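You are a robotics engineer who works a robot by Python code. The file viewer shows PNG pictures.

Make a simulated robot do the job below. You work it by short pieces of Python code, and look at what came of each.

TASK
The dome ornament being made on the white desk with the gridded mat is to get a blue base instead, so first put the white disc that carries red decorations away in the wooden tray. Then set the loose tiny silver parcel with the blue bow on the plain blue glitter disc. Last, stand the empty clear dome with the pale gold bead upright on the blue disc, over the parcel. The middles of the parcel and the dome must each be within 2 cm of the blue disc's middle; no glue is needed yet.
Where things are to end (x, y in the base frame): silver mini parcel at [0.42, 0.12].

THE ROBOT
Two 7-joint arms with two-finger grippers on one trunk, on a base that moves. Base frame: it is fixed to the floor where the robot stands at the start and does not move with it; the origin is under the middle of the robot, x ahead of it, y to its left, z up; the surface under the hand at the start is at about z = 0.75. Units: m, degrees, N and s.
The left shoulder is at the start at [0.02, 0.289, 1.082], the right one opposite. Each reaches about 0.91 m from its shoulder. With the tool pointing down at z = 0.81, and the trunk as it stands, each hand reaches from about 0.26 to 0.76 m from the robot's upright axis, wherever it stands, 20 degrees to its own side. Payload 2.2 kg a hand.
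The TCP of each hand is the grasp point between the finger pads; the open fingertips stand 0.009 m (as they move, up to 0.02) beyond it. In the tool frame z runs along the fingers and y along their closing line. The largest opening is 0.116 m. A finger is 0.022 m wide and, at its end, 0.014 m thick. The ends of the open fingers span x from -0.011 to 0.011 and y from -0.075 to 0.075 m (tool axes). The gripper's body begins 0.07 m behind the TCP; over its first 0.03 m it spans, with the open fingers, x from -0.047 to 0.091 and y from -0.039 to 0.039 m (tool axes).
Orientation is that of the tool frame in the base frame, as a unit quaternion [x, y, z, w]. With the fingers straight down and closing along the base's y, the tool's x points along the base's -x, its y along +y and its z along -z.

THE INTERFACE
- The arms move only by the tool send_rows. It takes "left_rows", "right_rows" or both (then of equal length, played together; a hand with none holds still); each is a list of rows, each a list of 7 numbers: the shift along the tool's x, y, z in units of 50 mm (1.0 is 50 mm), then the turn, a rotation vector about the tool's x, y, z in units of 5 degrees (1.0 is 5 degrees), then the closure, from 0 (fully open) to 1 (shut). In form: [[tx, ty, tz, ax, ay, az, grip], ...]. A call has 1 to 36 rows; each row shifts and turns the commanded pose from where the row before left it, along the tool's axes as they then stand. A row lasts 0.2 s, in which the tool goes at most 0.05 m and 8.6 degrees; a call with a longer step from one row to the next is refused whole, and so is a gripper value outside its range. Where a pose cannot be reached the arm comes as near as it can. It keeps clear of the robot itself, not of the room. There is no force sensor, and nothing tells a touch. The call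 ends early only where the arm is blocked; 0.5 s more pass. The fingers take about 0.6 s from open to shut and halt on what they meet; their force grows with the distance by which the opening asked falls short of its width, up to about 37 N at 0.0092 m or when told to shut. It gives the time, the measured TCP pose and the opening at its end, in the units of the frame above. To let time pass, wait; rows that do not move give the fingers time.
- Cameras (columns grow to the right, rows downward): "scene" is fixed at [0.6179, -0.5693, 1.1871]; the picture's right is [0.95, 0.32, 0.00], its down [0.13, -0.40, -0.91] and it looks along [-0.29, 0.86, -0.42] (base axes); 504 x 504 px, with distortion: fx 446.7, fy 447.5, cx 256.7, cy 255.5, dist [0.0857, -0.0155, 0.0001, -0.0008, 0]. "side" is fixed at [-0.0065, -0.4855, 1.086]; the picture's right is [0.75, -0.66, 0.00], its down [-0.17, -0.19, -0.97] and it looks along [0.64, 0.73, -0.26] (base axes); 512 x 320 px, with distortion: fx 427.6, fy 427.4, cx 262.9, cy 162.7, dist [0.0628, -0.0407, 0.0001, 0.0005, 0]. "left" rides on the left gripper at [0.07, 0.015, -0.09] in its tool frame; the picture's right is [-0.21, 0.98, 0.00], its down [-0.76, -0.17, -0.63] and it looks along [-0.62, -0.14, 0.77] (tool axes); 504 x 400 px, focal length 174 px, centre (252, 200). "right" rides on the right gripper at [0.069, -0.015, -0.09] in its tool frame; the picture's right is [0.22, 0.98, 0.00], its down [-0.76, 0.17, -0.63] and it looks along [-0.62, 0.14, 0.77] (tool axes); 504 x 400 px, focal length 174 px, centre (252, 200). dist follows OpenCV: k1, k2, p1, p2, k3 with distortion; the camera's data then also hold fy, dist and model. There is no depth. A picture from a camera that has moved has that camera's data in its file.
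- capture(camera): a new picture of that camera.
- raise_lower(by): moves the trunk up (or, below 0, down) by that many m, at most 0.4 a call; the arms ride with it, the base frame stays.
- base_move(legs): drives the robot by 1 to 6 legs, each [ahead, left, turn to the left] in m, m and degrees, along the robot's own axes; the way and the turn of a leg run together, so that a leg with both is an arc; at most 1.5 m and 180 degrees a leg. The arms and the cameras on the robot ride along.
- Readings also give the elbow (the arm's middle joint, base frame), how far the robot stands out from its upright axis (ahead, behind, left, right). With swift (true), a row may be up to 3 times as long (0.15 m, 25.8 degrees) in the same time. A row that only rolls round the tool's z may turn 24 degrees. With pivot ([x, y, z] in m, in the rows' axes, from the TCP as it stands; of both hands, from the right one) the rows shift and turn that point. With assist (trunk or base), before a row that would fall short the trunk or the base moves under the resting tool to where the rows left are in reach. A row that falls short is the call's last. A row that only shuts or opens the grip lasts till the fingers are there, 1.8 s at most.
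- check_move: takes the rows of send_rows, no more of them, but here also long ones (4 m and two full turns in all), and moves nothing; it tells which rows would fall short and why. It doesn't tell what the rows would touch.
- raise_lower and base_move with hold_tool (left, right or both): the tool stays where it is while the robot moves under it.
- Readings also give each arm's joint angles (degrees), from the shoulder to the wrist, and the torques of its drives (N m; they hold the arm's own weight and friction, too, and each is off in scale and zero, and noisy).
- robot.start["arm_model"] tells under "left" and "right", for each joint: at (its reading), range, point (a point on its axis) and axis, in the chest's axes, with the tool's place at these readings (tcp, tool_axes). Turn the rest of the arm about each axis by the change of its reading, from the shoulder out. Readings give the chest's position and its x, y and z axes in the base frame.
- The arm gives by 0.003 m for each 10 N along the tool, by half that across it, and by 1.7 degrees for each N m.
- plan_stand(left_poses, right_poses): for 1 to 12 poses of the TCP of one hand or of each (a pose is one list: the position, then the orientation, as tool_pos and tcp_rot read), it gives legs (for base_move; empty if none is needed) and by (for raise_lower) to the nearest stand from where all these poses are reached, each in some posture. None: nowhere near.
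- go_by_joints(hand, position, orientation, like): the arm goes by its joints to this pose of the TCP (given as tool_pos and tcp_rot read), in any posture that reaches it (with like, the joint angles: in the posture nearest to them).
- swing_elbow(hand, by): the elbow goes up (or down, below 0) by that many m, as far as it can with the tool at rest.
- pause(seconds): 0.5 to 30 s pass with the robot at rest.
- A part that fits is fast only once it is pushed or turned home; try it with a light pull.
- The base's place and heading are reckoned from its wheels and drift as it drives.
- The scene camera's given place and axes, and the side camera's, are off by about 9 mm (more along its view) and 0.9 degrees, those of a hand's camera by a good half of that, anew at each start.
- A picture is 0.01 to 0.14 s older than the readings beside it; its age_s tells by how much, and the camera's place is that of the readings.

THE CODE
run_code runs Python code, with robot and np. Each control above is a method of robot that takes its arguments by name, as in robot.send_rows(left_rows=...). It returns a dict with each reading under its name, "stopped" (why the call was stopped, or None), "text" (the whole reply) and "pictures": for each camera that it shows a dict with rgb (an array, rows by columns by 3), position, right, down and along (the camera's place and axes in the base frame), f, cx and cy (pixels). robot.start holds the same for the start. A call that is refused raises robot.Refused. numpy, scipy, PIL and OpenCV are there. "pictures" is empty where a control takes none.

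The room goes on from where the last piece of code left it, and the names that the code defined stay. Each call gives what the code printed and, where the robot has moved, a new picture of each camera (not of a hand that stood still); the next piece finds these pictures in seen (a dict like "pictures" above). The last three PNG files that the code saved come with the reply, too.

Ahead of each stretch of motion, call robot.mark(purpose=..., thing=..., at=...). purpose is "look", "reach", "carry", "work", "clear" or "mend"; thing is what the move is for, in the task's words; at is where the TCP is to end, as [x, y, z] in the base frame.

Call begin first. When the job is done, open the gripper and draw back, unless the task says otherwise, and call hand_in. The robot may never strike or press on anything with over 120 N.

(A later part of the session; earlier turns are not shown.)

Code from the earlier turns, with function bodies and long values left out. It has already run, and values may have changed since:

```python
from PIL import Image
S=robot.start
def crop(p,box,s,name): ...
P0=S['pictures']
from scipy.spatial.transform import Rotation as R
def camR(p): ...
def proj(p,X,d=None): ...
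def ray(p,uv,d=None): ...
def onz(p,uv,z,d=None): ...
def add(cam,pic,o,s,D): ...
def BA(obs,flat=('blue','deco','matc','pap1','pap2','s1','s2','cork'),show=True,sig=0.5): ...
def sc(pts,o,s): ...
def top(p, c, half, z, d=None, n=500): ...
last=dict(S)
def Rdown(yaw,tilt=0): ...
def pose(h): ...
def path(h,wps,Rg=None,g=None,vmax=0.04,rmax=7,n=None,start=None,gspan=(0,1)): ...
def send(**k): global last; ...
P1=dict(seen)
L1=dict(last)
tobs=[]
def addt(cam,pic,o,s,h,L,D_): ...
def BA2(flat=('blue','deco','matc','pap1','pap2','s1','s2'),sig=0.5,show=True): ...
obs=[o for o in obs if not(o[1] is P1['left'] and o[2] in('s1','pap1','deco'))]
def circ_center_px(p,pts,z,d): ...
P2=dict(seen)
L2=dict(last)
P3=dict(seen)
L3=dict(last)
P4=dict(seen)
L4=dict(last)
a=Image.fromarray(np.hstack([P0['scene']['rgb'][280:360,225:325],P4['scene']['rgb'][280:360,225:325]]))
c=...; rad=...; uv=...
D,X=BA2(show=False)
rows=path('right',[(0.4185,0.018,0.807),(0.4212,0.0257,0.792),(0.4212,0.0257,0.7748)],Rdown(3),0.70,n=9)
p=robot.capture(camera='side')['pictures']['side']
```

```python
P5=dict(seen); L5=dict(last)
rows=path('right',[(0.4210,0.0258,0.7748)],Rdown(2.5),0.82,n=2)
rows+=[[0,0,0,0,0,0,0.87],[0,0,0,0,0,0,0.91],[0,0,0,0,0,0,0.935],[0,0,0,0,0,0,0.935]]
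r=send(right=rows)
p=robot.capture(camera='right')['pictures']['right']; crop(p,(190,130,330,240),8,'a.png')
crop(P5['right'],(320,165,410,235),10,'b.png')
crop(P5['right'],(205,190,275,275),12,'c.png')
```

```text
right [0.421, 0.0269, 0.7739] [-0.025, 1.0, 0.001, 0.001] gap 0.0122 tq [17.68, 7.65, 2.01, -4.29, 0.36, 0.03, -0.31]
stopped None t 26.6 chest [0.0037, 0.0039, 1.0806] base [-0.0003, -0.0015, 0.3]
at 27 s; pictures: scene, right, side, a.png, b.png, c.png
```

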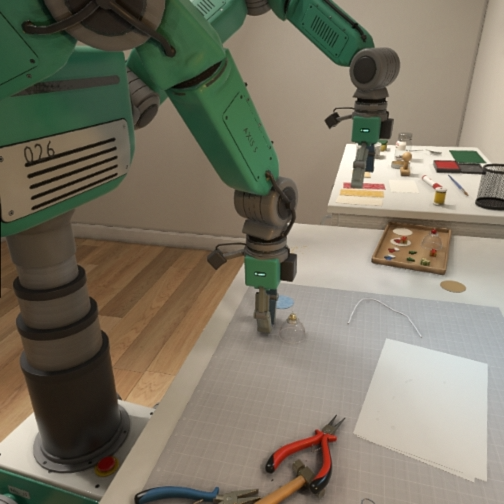

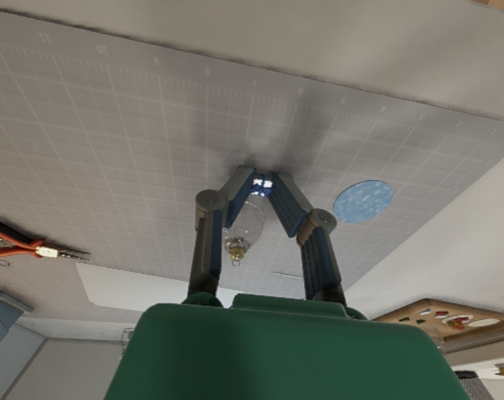

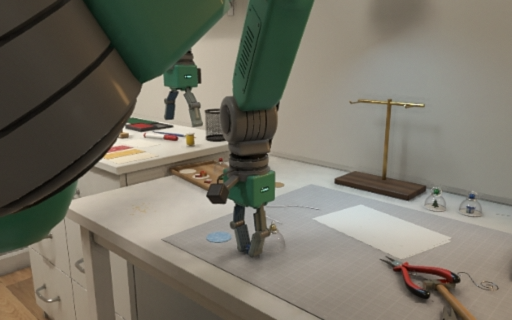

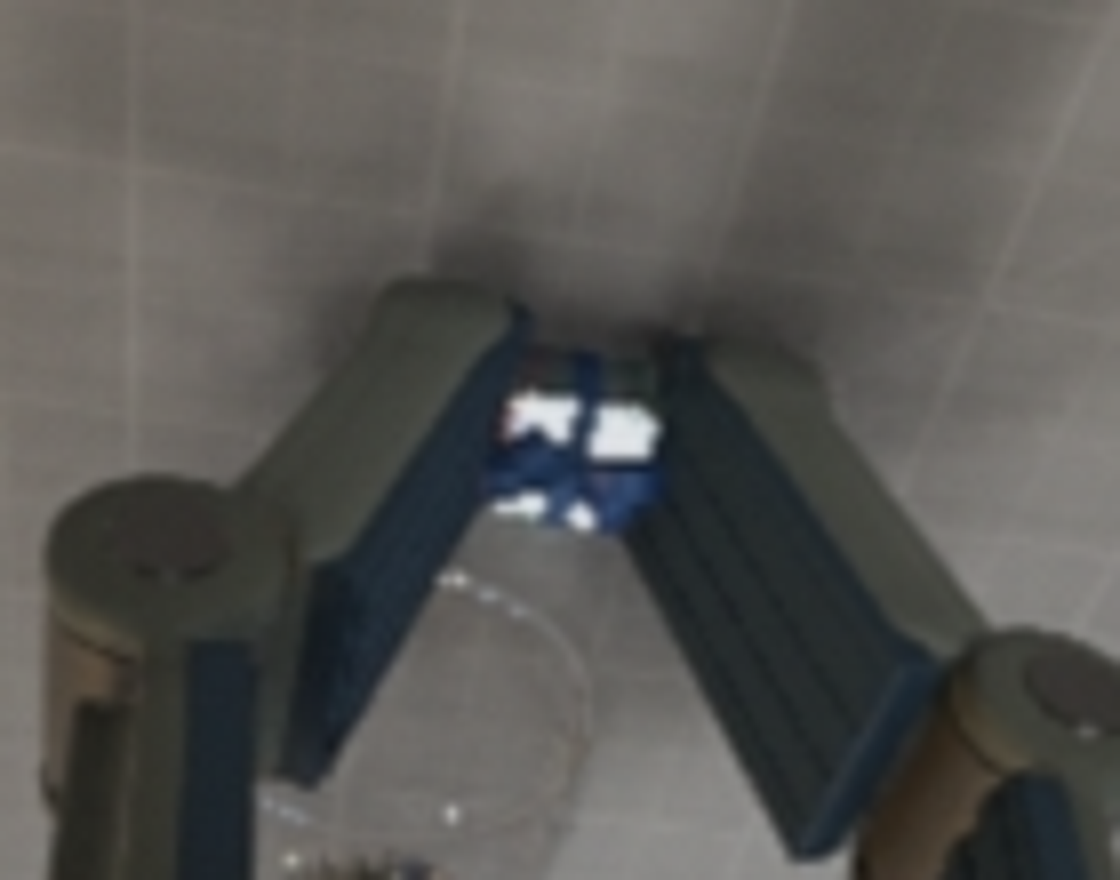

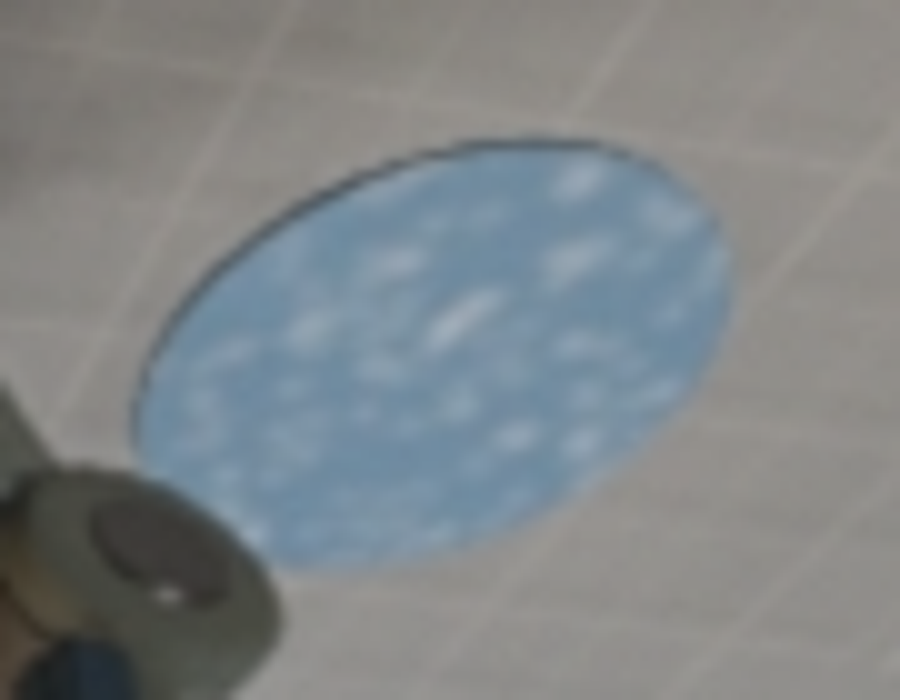

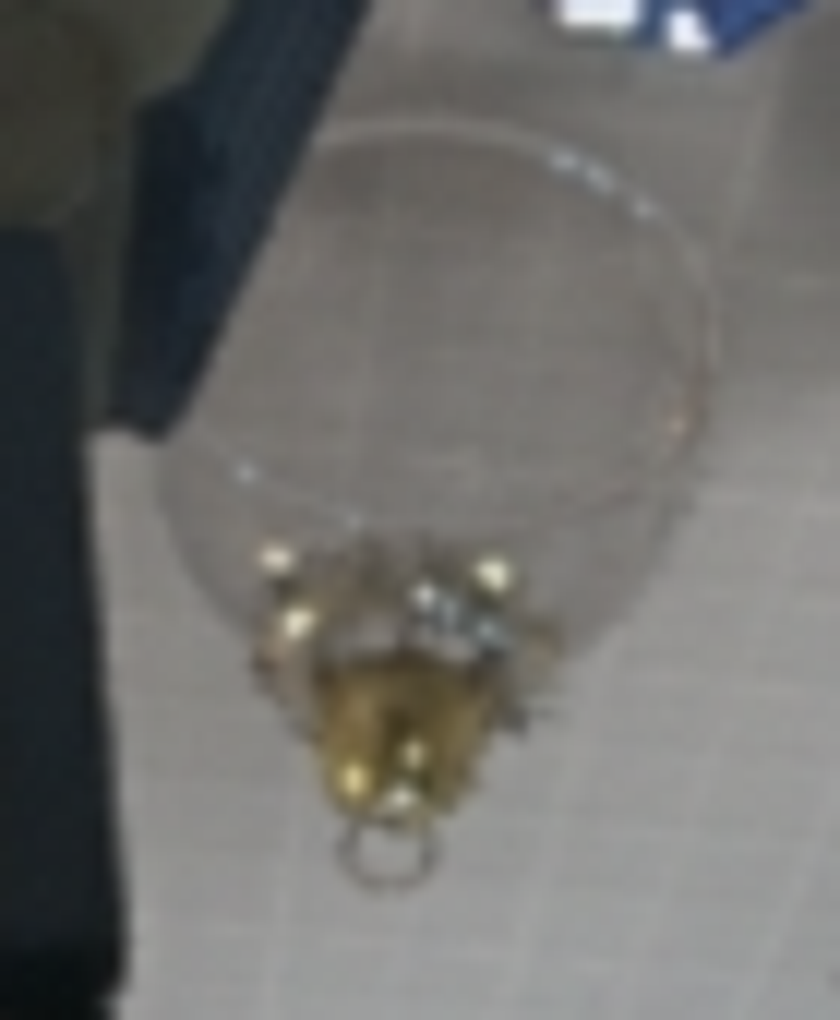

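```python
uv,c,rad=circ_center_px(P5['right'],sc([(138,430),(731,285),(530,148),(340,572),(290,222),(580,495),(680,185),(190,310)],(320,165),10),0.753,D['right'])
print(uv,c,rad); obs.append(('right',P5['right'],'blue',uv))
add('right',P5['right'],(205,190),12,dict(bead=(402,735)))
add('right',P5['right'],(190,130),8,dict(bow2=(570,455)))
D,X=BA2(show=False); print(X['blue'],X['bow2'],X['bead'])
print('dome rim',circ_center_px(P5['right'],sc([(320,140),(420,124),(565,160),(645,208),(715,320),(678,422),(570,497),(355,520),(245,470)],(205,190),12),0.7525,D['right']))
robot.mark(purpose='carry',thing='silver mini parcel',at=[0.4205,0.117,0.775])
rows=path('right',[(0.421,0.029,0.795),(0.4207,0.07,0.812),(0.4205,0.114,0.797),(0.4205,0.117,0.7755)],n=13)
r=send(right=rows)
p=robot.capture(camera='right')['pictures']['right']; crop(p,(190,130,330,240),8,'a.png')
p=robot.capture(camera='side')['pictures']['side']; crop(p,(185,195,255,255),12,'c.png')
```

```text
[362.28727244 203.07446715] [0.42398043 0.11414668] 0.023440148072015877
[0.42174413 0.11455984 0.75368261] [0.42266239 0.02440656 0.76468811] [0.46807859 0.01863817 0.78925457]
dome rim (array([240.6990881 , 218.55822778]), array([0.47026931, 0.01840087]), np.float64(0.02151963499102018))
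right [0.4217, 0.1166, 0.7743] [-0.026, 1.0, 0.004, 0.001] gap 0.0122 tq [19.43, 5.37, 4.48, -3.44, 0.39, 0.23, -0.18]
stopped None t 29.7 chest [0.0039, 0.003, 1.0796] base [-0.0003, -0.0015, 0.3]
at 30 s; pictures: scene, right, side, a.png, c.png
```

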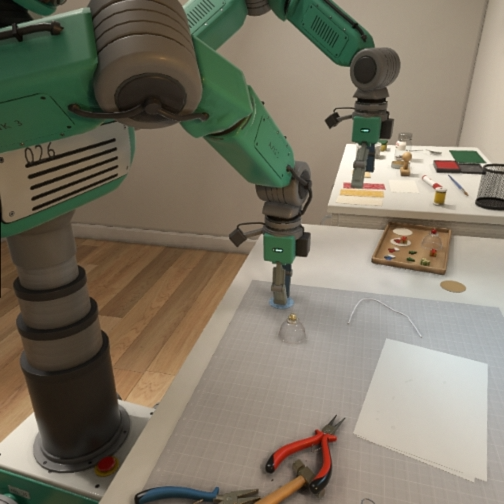

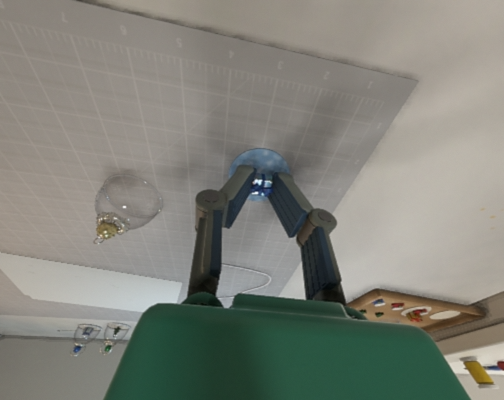

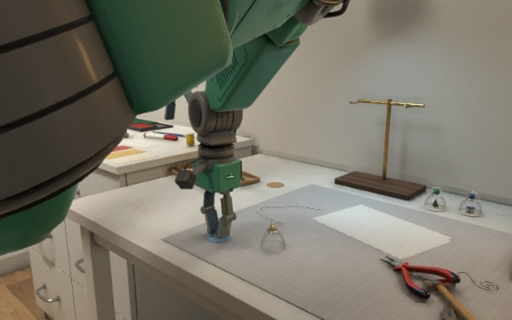

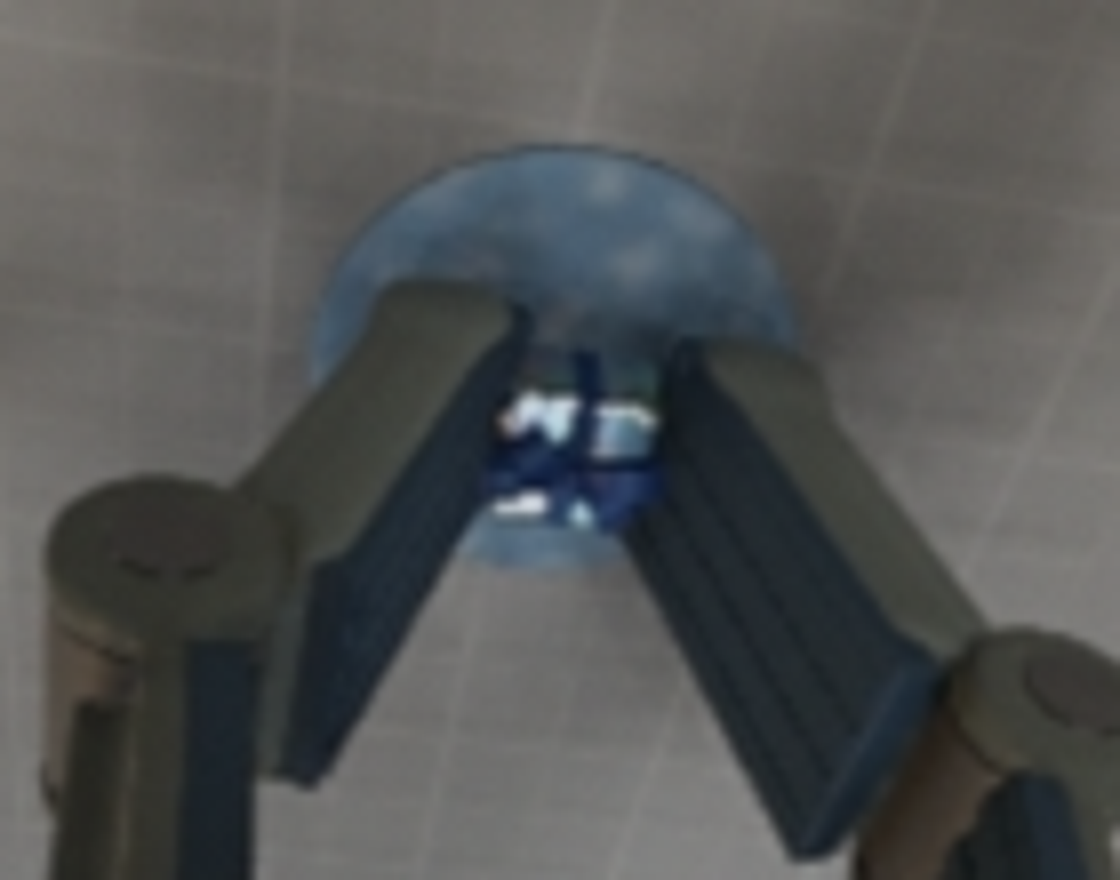

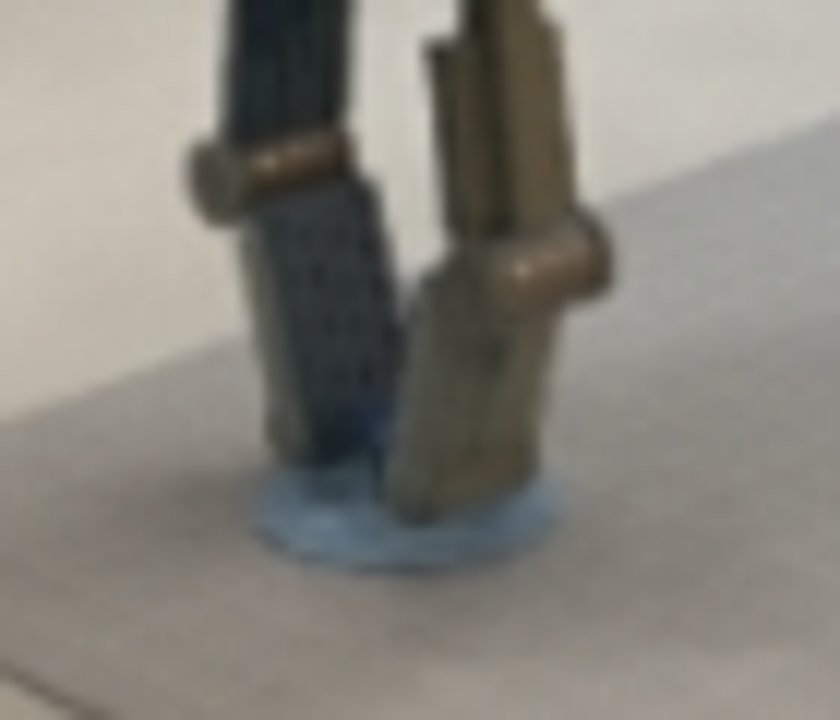

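```python
P6=dict(seen); L6=dict(last)
uv,c,rad=circ_center_px(P6['right'],sc([(312,350),(345,258),(420,188),(560,148),(700,190),(770,262),(798,340),(540,570)],(190,130),8),0.753,D['right'])
print('blue',uv,c,rad)
print('parcel bow',onz(P6['right'],sc([(572,470)],(190,130),8),0.7645,D['right']))
print('parcel base near edge',onz(P6['right'],sc([(590,350)],(190,130),8),0.753,D['right']))
crop(P6['right'],(85,160,175,255),11,'a.png')
crop(P6['side'],(255,215,292,258),22,'b.png')
crop(P6['scene'],(274,308,311,350),22,'c.png')
```

```text
blue [259.16157906 177.92260343] [0.4239681  0.11464855] 0.023289792679759384
parcel bow [[0.42548765 0.11645811 0.7645    ]]
parcel base near edge [[0.41951563 0.11691035 0.753     ]]
at 30 s; pictures: a.png, b.png, c.png
```

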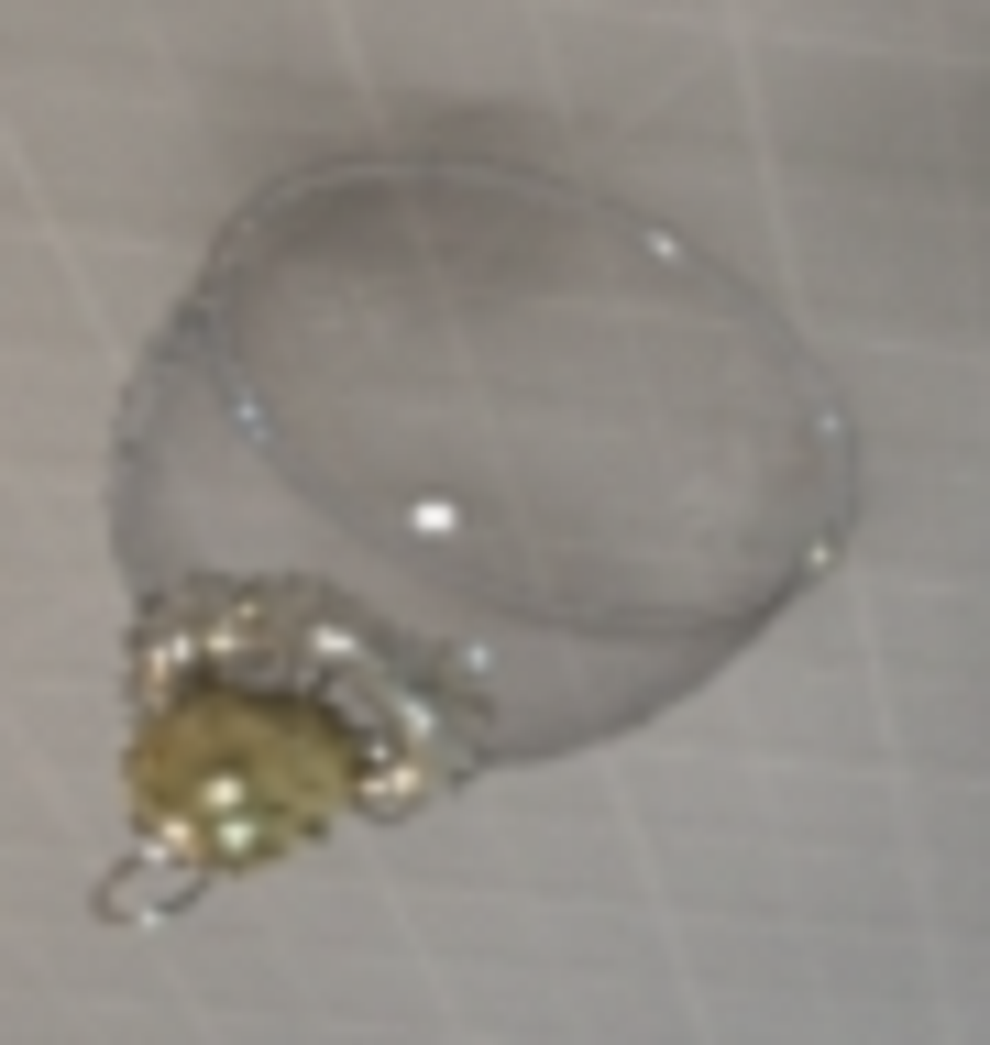

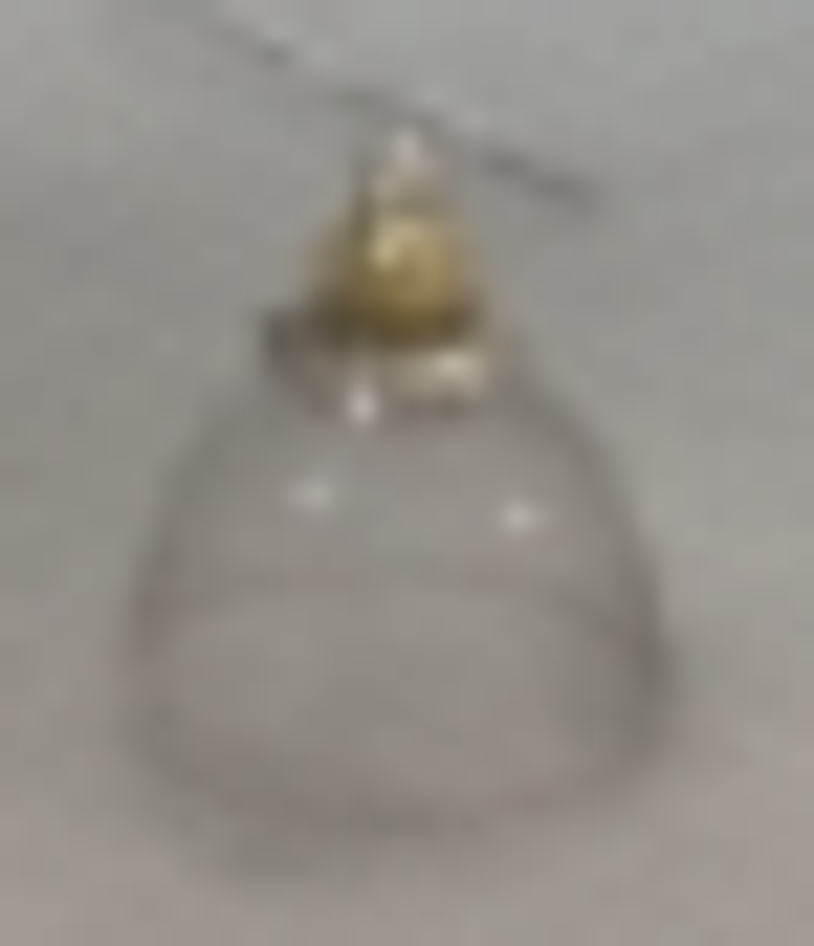

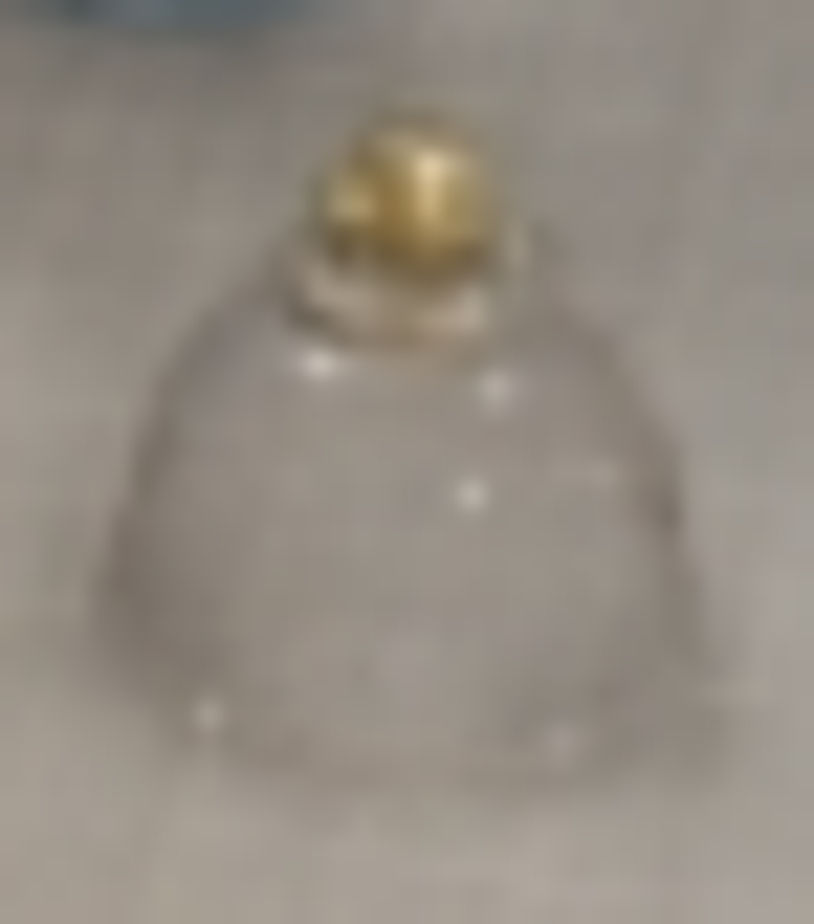

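```python
obs.append(('right',P6['right'],'blue',uv))
add('right',P6['right'],(85,160),11,dict(bead=(240,780)))
add('right',P6['right'],(0,0),1,dict(matc=(418.5,81)))
D,X=BA2(show=False); print(X['blue'],X['bead'])
print('dome rim',circ_center_px(P6['right'],sc([(210,320),(260,205),(420,168),(662,243),(828,422),(820,555),(680,635),(450,590),(250,412)],(85,160),11),0.7525,D['right']))
robot.mark(purpose='clear',thing='silver mini parcel',at=[0.4217,0.1166,0.81])
rows=[[0,0,0,0,0,0,0.88],[0,0,0,0,0,0,0.80],[0,0,0,0,0,0,0.76],[0,0,0,0,0,0,0.76]]
r=send(right=rows)
robot.mark(purpose='reach',thing='clear dome with the pale gold bead',at=[0.468,0.019,0.806])
rows=path('right',[(0.422,0.116,0.80),(0.438,0.08,0.838),(0.468,0.019,0.830)],Rdown(3),0.72,n=11)
r=send(right=rows)
p=robot.capture(camera='right')['pictures']['right']; crop(p,(190,110,330,220),8,'a.png')
p=robot.capture(camera='scene')['pictures']['scene']; crop(p,(255,270,325,350),12,'b.png')
p=robot.capture(camera='side')['pictures']['side']; crop(p,(200,190,300,260),10,'c.png')
```

```text
[0.42245217 0.11454757 0.75447369] [0.46875133 0.01894619 0.78941967]
dome rim (array([134.08331118, 198.52926679]), array([0.47131818, 0.01819359]), np.float64(0.02256417422688169))
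right [0.4212, 0.1167, 0.7738] [-0.026, 1.0, 0.004, 0.001] gap 0.0264 tq [19.41, 6.86, 4.61, -3.93, 0.33, 0.13, -0.27]
stopped None t 31.4 chest [0.0039, 0.003, 1.0797] base [-0.0003, -0.0015, 0.3]
right [0.4669, 0.0195, 0.8317] [-0.025, 1.0, 0.001, 0.0] gap 0.0309 tq [20.77, 4.37, 5.06, -3.91, 0.26, 0.06, -0.23]
stopped None t 34.2 chest [0.0043, 0.0033, 1.0797] base [-0.0003, -0.0015, 0.3]
at 34 s; pictures: scene, right, side, a.png, b.png, c.png
```

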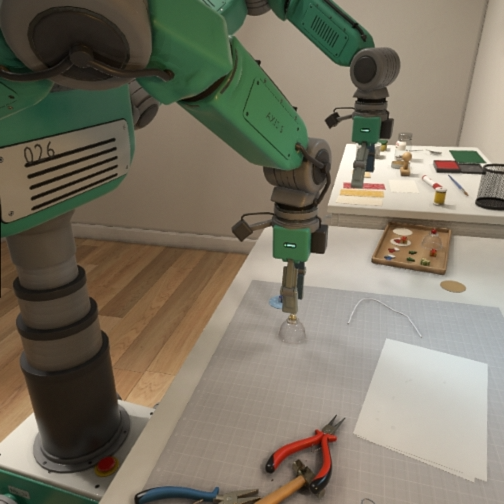

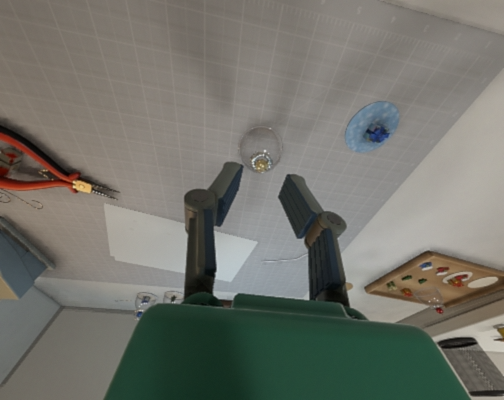

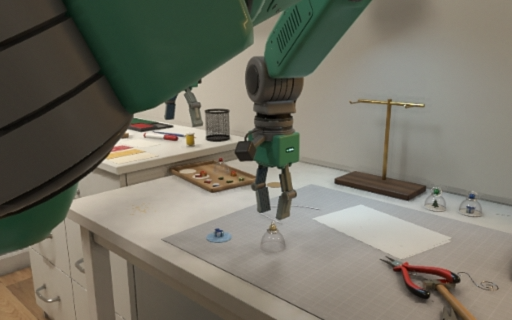

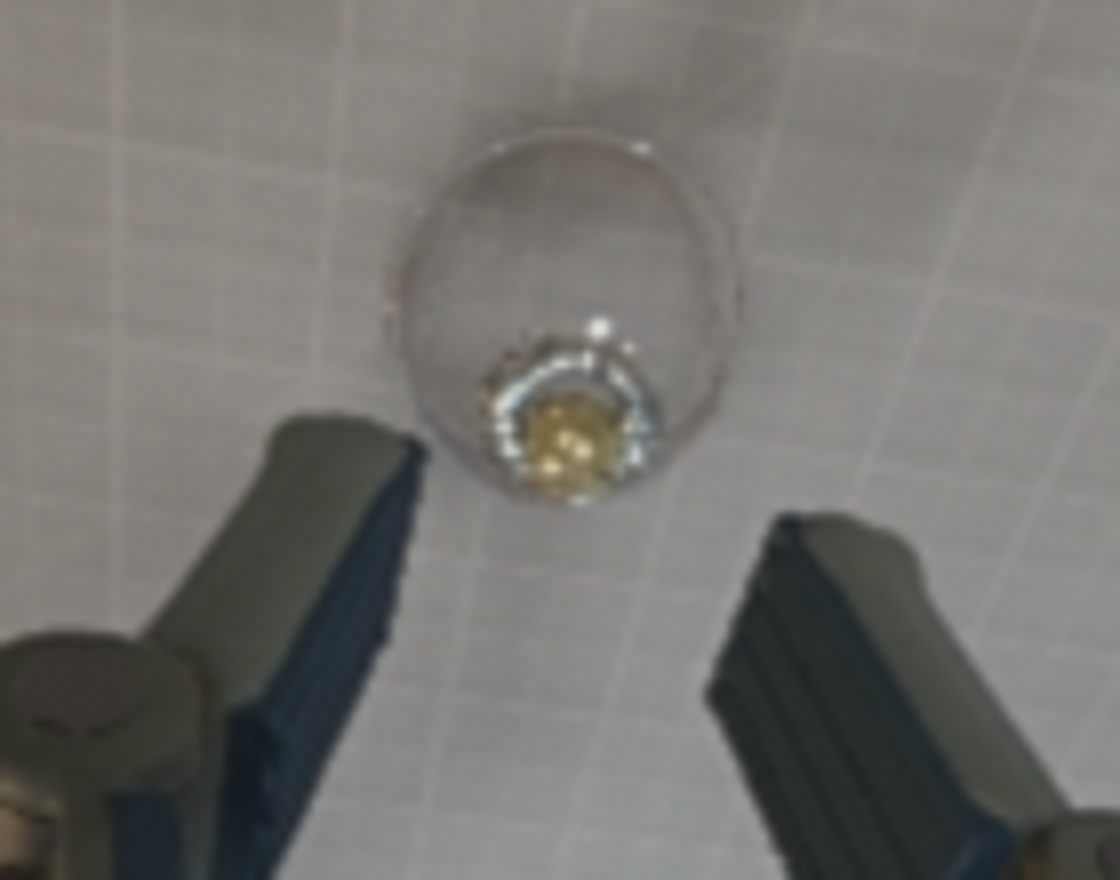

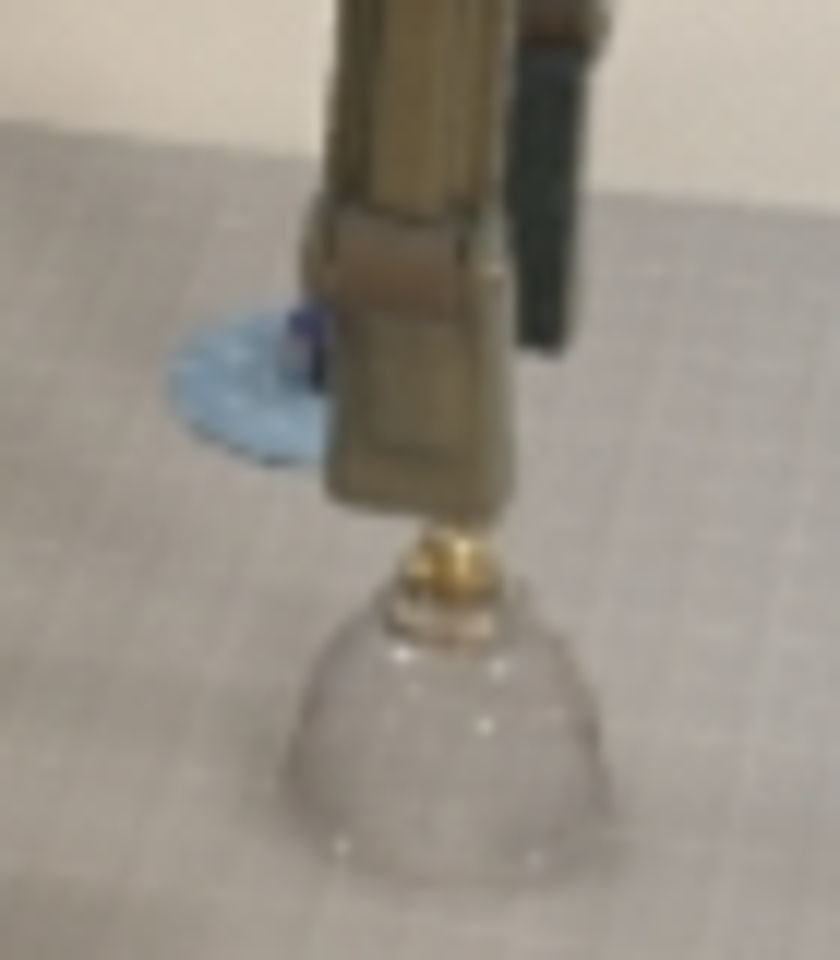

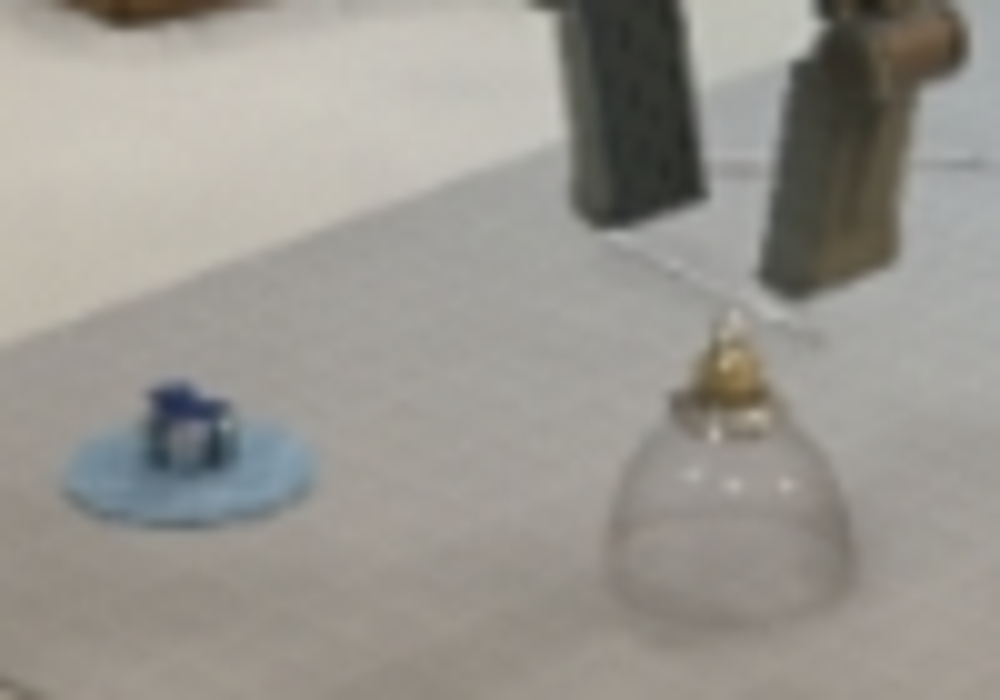

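```python
P7=dict(seen); L7=dict(last)
addt('right',P7['right'],(190,110),8,'right',L7,{(1,1):(778,518),(-1,1):(703,692),(1,-1):(430,448),(-1,-1):(392,632)})
addt('side',P7['side'],(200,190),10,'right',L7,{(1,1):(605,230),(-1,1):(708,198)})
addt('scene',P7['scene'],(255,270),12,'right',L7,{(-1,1):(562,360)})
add('right',P7['right'],(190,110),8,dict(bead=(573,443)))
add('side',P7['side'],(200,190),10,dict(bead=(730,372)))
add('scene',P7['scene'],(255,270),12,dict(bead=(452,568)))
D,X=BA2()
def tri(views):
    A=np.zeros((3,3));b=np.zeros(3)
    for p,uv,d in views:
        c,v=ray(p,uv,d); v=v[0]/np.linalg.norm(v[0]); M=np.eye(3)-np.outer(v,v); A+=M; b+=M@c
    return np.linalg.solve(A,b)
print('bead by right',onz(P7['right'],sc([(573,443)],(190,110),8),X['bead'][2],D['right']))
print('rim',circ_center_px(P7['right'],sc([(388,310),(497,148),(570,128),(642,148),(740,295),(712,405),(415,410)],(190,110),8),0.7525,D['right']))
crop(P7['right'],(335,90,410,165),12,'a.png')
```

```text
bead [0.4678 0.0192 0.7893] [0.0004 0.0004 0.0015]
blue [0.4215 0.1147 0.7542] [0.0005 0.0004 0.0016]
bow [ 0.4037 -0.0215  0.7648] [0.0005 0.0006 0.0016]
bow2 [0.4217 0.0248 0.7645] [0.0006 0.0007 0.0017]
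cork [0.7212 0.2845 0.7503] [0.0008 0.0009 0.0018]
deco [ 0.5722 -0.0681  0.7536] [0.0004 0.0003 0.0016]
gbow [ 0.5766 -0.0723  0.7649] [0.0004 0.0004 0.0016]
matc [0.3404 0.1805 0.7531] [0.0005 0.0008 0.0017]
pap1 [0.615  0.0618 0.7538] [0.0005 0.0006 0.0016]
pap2 [0.7579 0.0471 0.7536] [0.0009 0.0007 0.0016]
rbead [0.6815 0.4663 0.7915] [0.0011 0.0005 0.0019]
s1 [0.5504 0.0827 0.754 ] [0.0007 0.0009 0.0016]
s2 [0.667  0.0835 0.7537] [0.0006 0.0007 0.0016]
tree [0.6392 0.3717 0.7568] [0.0008 0.0008 0.0019]
twhite [0.6151 0.5332 0.7568] [0.001  0.0007 0.0023]
tip,w,gapoff,z [1.760e-02 1.040e-02 7.000e-04 7.537e-01] [0.0015 0.0001 0.0001 0.0016]
scene [-2.6  0.1 -8.1] [ 0.49  0.93 -0.04]
side [6.5 2.8 6.4] [-0.32 -0.18 -0.37]
right [-7.4 -0.8  0.4] [0.11 0.11 0.03]
left [0.6 1.6 1.7] [-0.16  0.68  0.44]
[('side', 's2', [1.3, 0.3]), ('left', 'blue', [-0.1, 0.8]), ('left', 'gbow', [-0.2, -1.1]), ('left', 'gbow', [0.1, 0.8]), ('left', 'pap2', [-0.7, 0.0]), ('right', 'bow2', [-1.2, 1.8]), ('right', 'blue', [-1.7, 1.5]), ('right', 'blue', [2.6, -0.6]), ('right', 'bead', [1.0, 0.7]), ('right', 'bow2', [1.7, -0.2]), ('right', 'bead', [-0.9, 0.0])]
[('left', [-0.9, -0.2]), ('left', [-0.5, 0.5]), ('left', [0.4, -0.3]), ('left', [0.1, -0.4]), ('scene', [0.3, 0.2]), ('scene', [0.2, 0.4]), ('side', [0.6, -0.1]), ('side', [0.3, -0.4]), ('left', [0.2, -0.1]), ('left', [0.7, 1.3]), ('left', [0.2, -0.2]), ('left', [0.1, -0.5]), ('scene', [-0.3, -0.9]), ('scene', [-0.6, -0.6]), ('right', [-1.1, 1.6]), ('right', [-0.3, 0.7]), ('right', [-0.8, 1.8]), ('right', [-1.7, 2.8]), ('scene', [-0.3, 0.7]), ('scene', [-0.6, 0.3]), ('right', [1.1, -2.0]), ('right', [1.4, -1.2]), ('right', [0.2, -2.1]), ('right', [-0.2, -1.0]), ('side', [0.9, 0.1]), ('side', [-0.8, 0.2]), ('scene', [-0.8, -0.4])]
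bead by right [[0.46755086 0.01991821 0.78927158]]
rim (array([260.49689936, 149.97760637]), array([0.4695087 , 0.02089641]), np.float64(0.023022088147310178))
at 34 s; pictures: a.png
```

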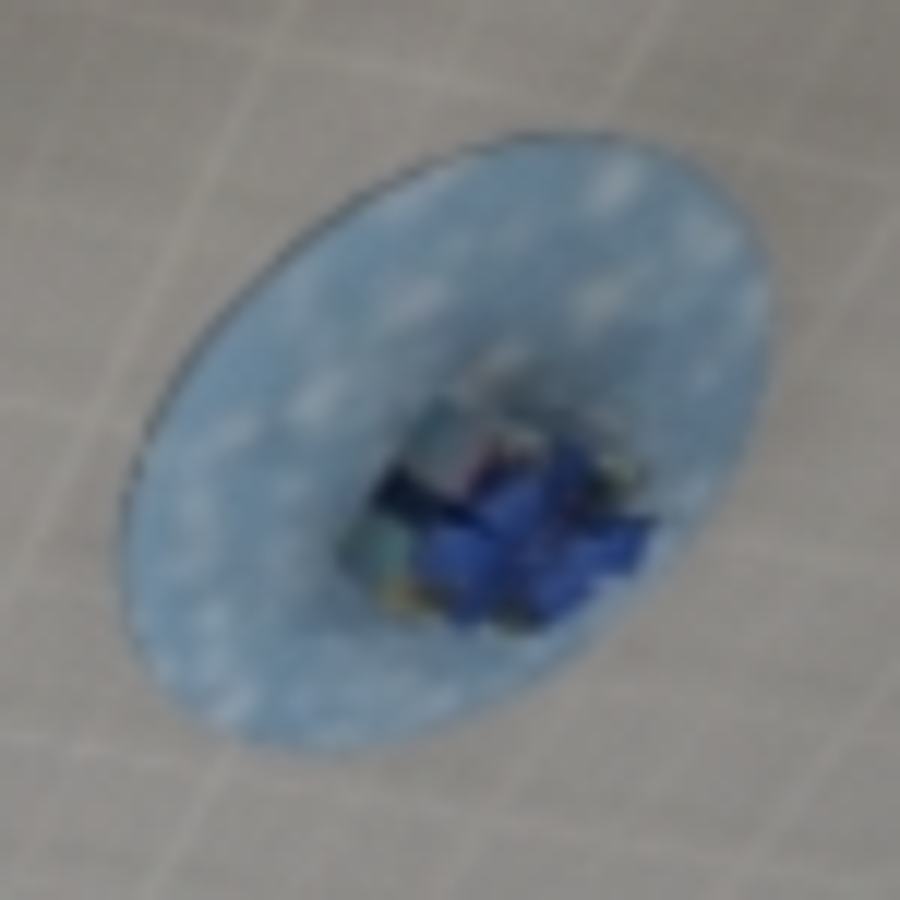

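```python
cap=robot.capture(camera='right'); print({k:cap[k] for k in cap if k.startswith('right_t')})
mount={}
for h in('left','right'):
    Rt=R.from_quat(S[h+'_tcp_rot']); p=P0[h]
    mount[h]=(Rt.inv().apply(p['position']-np.array(S[h+'_tool_pos'])), Rt.inv()*R.from_matrix(camR(p).T))
    print(mount[h][0])
def toolfrom(p,h):
    Rt=R.from_matrix(camR(p).T)*mount[h][1].inv(); return p['position']-Rt.apply(mount[h][0]),Rt
for P,L,h in((P1,L1,'left'),(P2,L2,'left'),(P3,L3,'left'),(P4,L4,'right'),(P5,L5,'right'),(P6,L6,'right'),(P7,L7,'right')):
    pos,Rt=toolfrom(P[h],h); print(h,((pos-L[h+'_tool_pos'])*1000).round(1),np.degrees((Rt*R.from_quat(L[h+'_tcp_rot']).inv()).as_rotvec()).round(2))
    for i,t in enumerate(tobs):
        if t[1] is P[t[0]]: tobs[i]=t[:3]+(pos,Rt)+t[5:]
D,X=BA2()
pos,Rt=toolfrom(P7['right'],'right'); print(pos, Rt.as_quat())
print('bead by right',onz(P7['right'],sc([(573,443)],(190,110),8),X['bead'][2],D['right']))
```

```text
{}
[ 0.06834674  0.01625725 -0.08959601]
[ 0.06898346 -0.0167     -0.09166222]
left [-2.8  0.1  1.6] [-0.05  0.04  0.18]
left [-2.5 -0.3  0.4] [0.06 0.14 0.2 ]
left [-3.6 -1.9 -0. ] [0.14 0.07 0.06]
right [-1.2  2.6 -0.6] [ 0.15  0.3  -0.08]
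right [ 0.2  0.8 -0.9] [ 0.11  0.3  -0.02]
right [-0.9  1.3  2.1] [ 0.1   0.12 -0.17]
right [ 0.1  1.4 -0. ] [ 0.02  0.11 -0.04]
bead [0.4661 0.0205 0.7896] [0.0004 0.0003 0.0015]
blue [0.4197 0.1157 0.7549] [0.0004 0.0004 0.0015]
bow [ 0.4021 -0.0206  0.7654] [0.0005 0.0006 0.0016]
bow2 [0.4202 0.0262 0.7648] [0.0006 0.0008 0.0016]
cork [0.7188 0.2841 0.7505] [0.0008 0.0009 0.0017]
deco [ 0.5697 -0.0679  0.7543] [0.0004 0.0003 0.0015]
gbow [ 0.574  -0.0722  0.7658] [0.0004 0.0004 0.0016]
matc [0.339  0.1816 0.7536] [0.0004 0.0008 0.0017]
pap1 [0.6126 0.0616 0.7543] [0.0005 0.0006 0.0015]
pap2 [0.7547 0.0466 0.7545] [0.0009 0.0007 0.0016]
rbead [0.6794 0.4655 0.7916] [0.0011 0.0005 0.0018]
s1 [0.5484 0.083  0.7546] [0.0006 0.0009 0.0016]
s2 [0.6645 0.0833 0.7543] [0.0007 0.0007 0.0016]
tree [0.6371 0.3711 0.757 ] [0.0008 0.0008 0.0018]
twhite [0.6131 0.5325 0.757 ] [0.001  0.0007 0.0023]
tip,w,gapoff,z [1.780e-02 1.030e-02 7.000e-04 7.544e-01] [0.0014 0.0001 0.0001 0.0015]
scene [-4.4  0.8 -3.1] [ 0.4   0.86 -0.15]
side [4.2 1.3 6.3] [-0.23 -0.23 -0.4 ]
right [-5.5 -1.3 -0.4] [0.04 0.21 0.03]
left [-1.   0.3  0.4] [-0.16  0.59  0.36]
[('side', 's2', [1.4, 0.3]), ('right', 'matc', [0.8, 0.1]), ('left', 'gbow', [-0.1, -1.2]), ('left', 'gbow', [0.1, 0.9]), ('left', 'pap2', [-0.8, -0.0]), ('right', 'bow2', [-1.7, 1.3]), ('right', 'blue', [-1.8, 0.9]), ('right', 'blue', [2.8, -0.5]), ('right', 'bead', [0.8, 0.7]), ('right', 'bow2', [1.7, -0.1]), ('right', 'bead', [-0.9, -0.0])]
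[('left', [-0.5, -0.3]), ('left', [-0.1, 0.4]), ('left', [0.2, -0.0]), ('left', [0.0, -0.1]), ('scene', [-0.0, -0.3]), ('scene', [-0.2, -0.2]), ('side', [0.6, -0.3]), ('side', [0.1, -0.6]), ('left', [-0.1, -0.2]), ('left', [0.4, 0.9]), ('left', [-0.0, -0.0]), ('left', [-0.1, -0.6]), ('scene', [-0.6, -0.3]), ('scene', [-0.8, -0.1]), ('right', [-0.3, 0.3]), ('right', [0.5, -1.0]), ('right', [0.3, 0.4]), ('right', [-0.6, 1.1]), ('scene', [0.1, 0.8]), ('scene', [-0.3, 0.5]), ('right', [0.1, -0.3]), ('right', [0.6, -0.2]), ('right', [-0.3, -0.3]), ('right', [-0.5, 0.1]), ('side', [1.5, 0.2]), ('side', [-0.4, 0.4]), ('scene', [0.3, -0.2])]
[0.46699852 0.02088332 0.83165063] [-2.46061152e-02  9.99696089e-01  1.16732699e-03 -9.51932453e-04]
bead by right [[0.4659331  0.021224   0.78961814]]
at 34 s; pictures: none, as the robot has not moved
```

```python
def rel(h,d,**k):
    p0,_=pose(h); return path(h,[p0+np.array(w) for w in d],**k)
robot.mark(purpose='reach',thing='clear dome with the pale gold bead',at=[0.4665,0.020,0.8057])
r=send(right=rel('right',[(-0.0005,0,-0.026)],g=0.77,n=5))
p=robot.capture(camera='right')['pictures']['right']; crop(p,(200,125,320,225),9,'a.png')
p=robot.capture(camera='scene')['pictures']['scene']; crop(p,(265,285,320,350),14,'b.png')
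p=robot.capture(camera='side')['pictures']['side']; crop(p,(245,200,300,260),16,'c.png')
```

```text
right [0.4669, 0.0198, 0.8061] [-0.027, 1.0, -0.003, -0.002] gap 0.0251 tq [20.05, 5.21, 4.29, -3.36, 0.22, 0.15, -0.32]
stopped None t 35.7 chest [0.0049, 0.0026, 1.0815] base [-0.0003, -0.0015, 0.3]
at 36 s; pictures: scene, right, side, a.png, b.png, c.png
```

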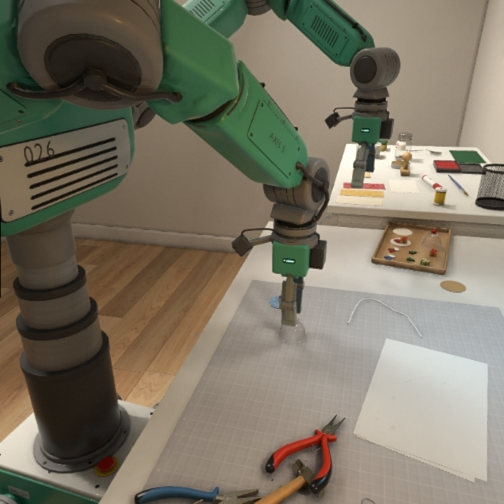

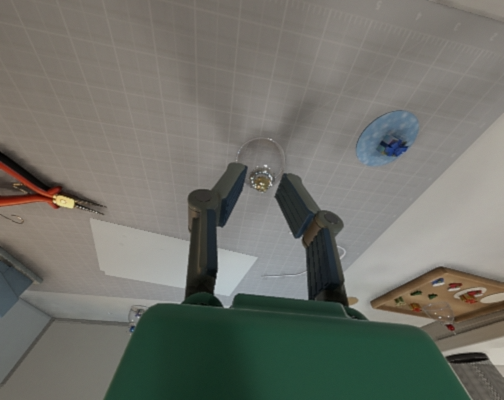

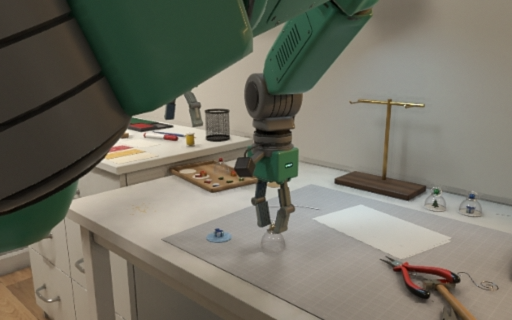

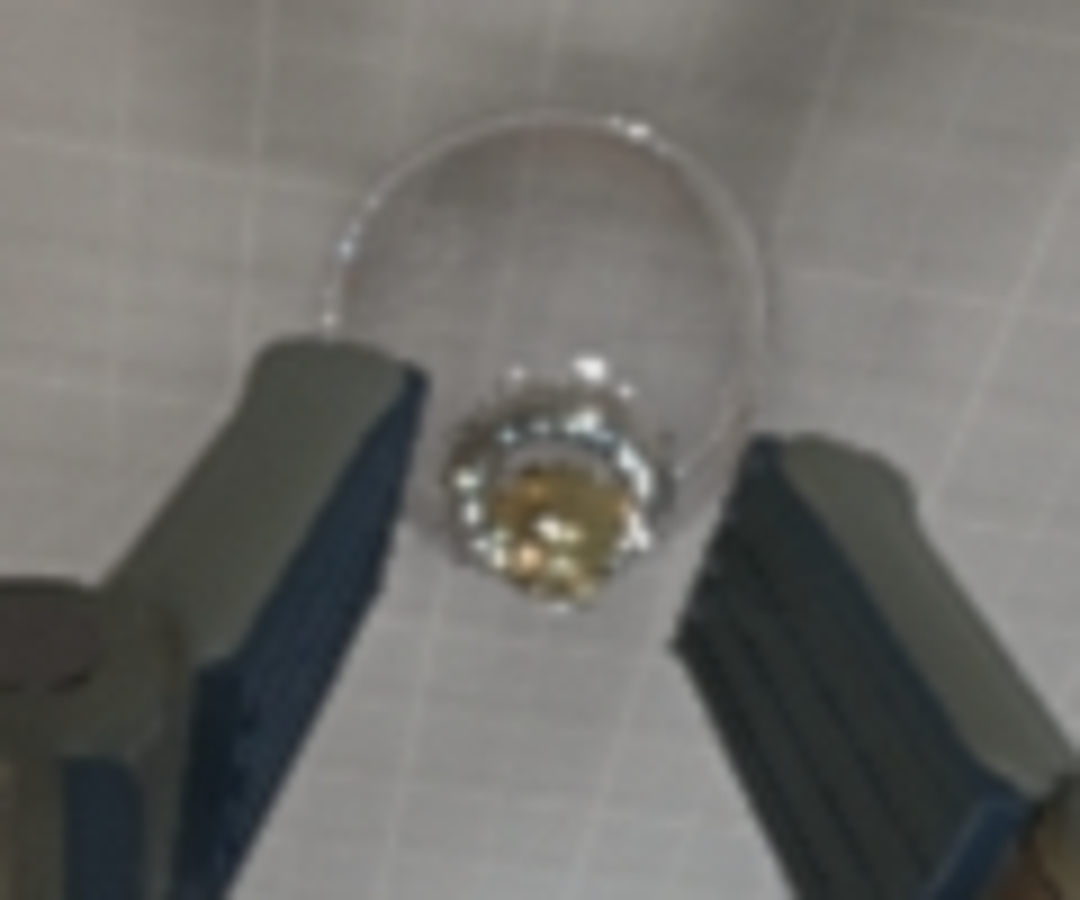

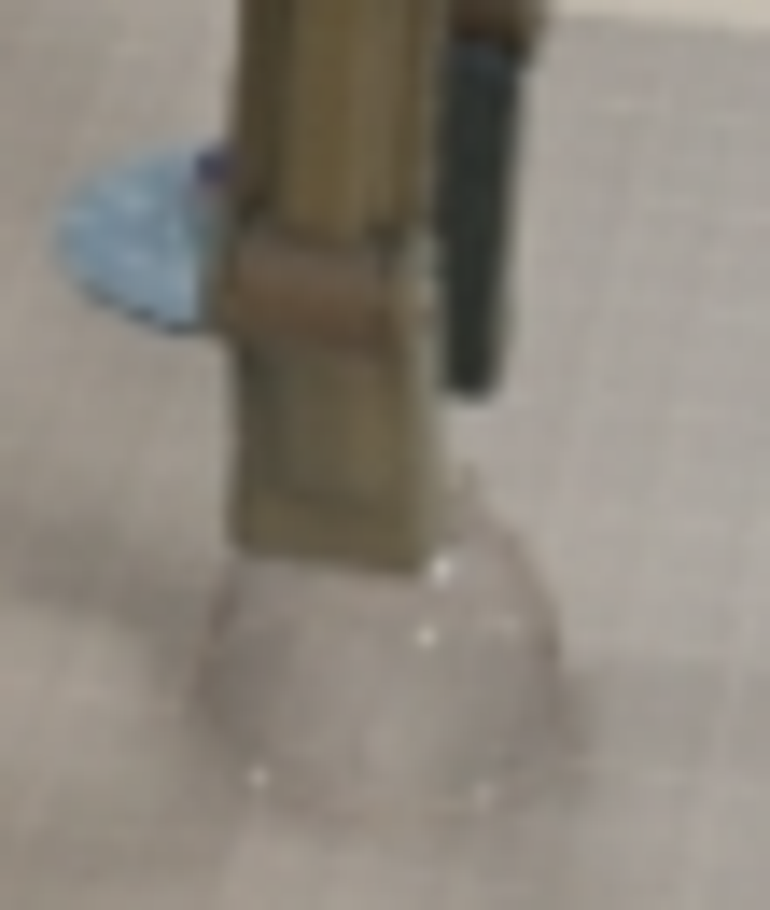

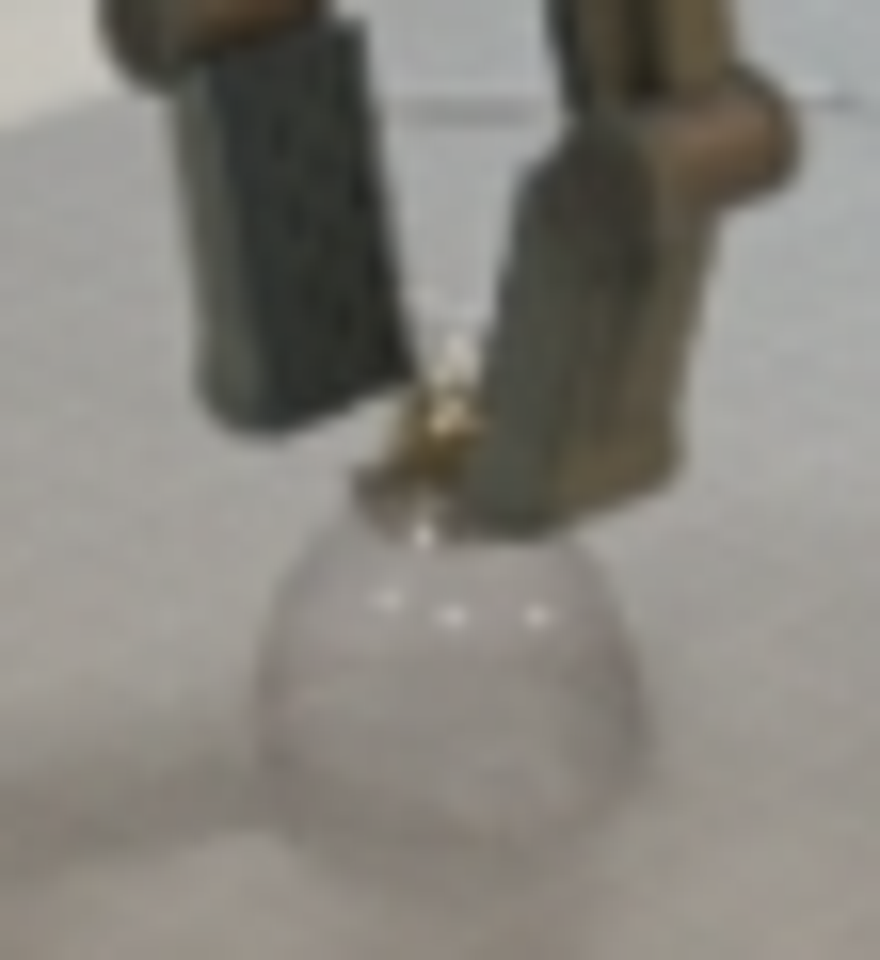

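```python
P8=dict(seen); L8=dict(last)
rows=rel('right',[(0,0,-0.0008)],g=0.85,n=2)
rows+=[[0,0,0,0,0,0,0.89],[0,0,0,0,0,0,0.93],[0,0,0,0,0,0,0.93],[0,0,0,0,0,0,0.93]]
r=send(right=rows)
p=robot.capture(camera='right')['pictures']['right']; crop(p,(200,125,320,225),9,'a.png')
p=robot.capture(camera='side')['pictures']['side']; crop(p,(245,200,300,260),16,'c.png')
```

```text
right [0.4661, 0.0207, 0.8058] [-0.026, 1.0, -0.003, 0.0] gap 0.0093 tq [20.81, 4.38, 4.76, -4.0, 0.28, 0.1, -0.26]
stopped None t 37.8 chest [0.0049, 0.0026, 1.0815] base [-0.0003, -0.0015, 0.3]
at 38 s; pictures: scene, right, side, a.png, c.png
```

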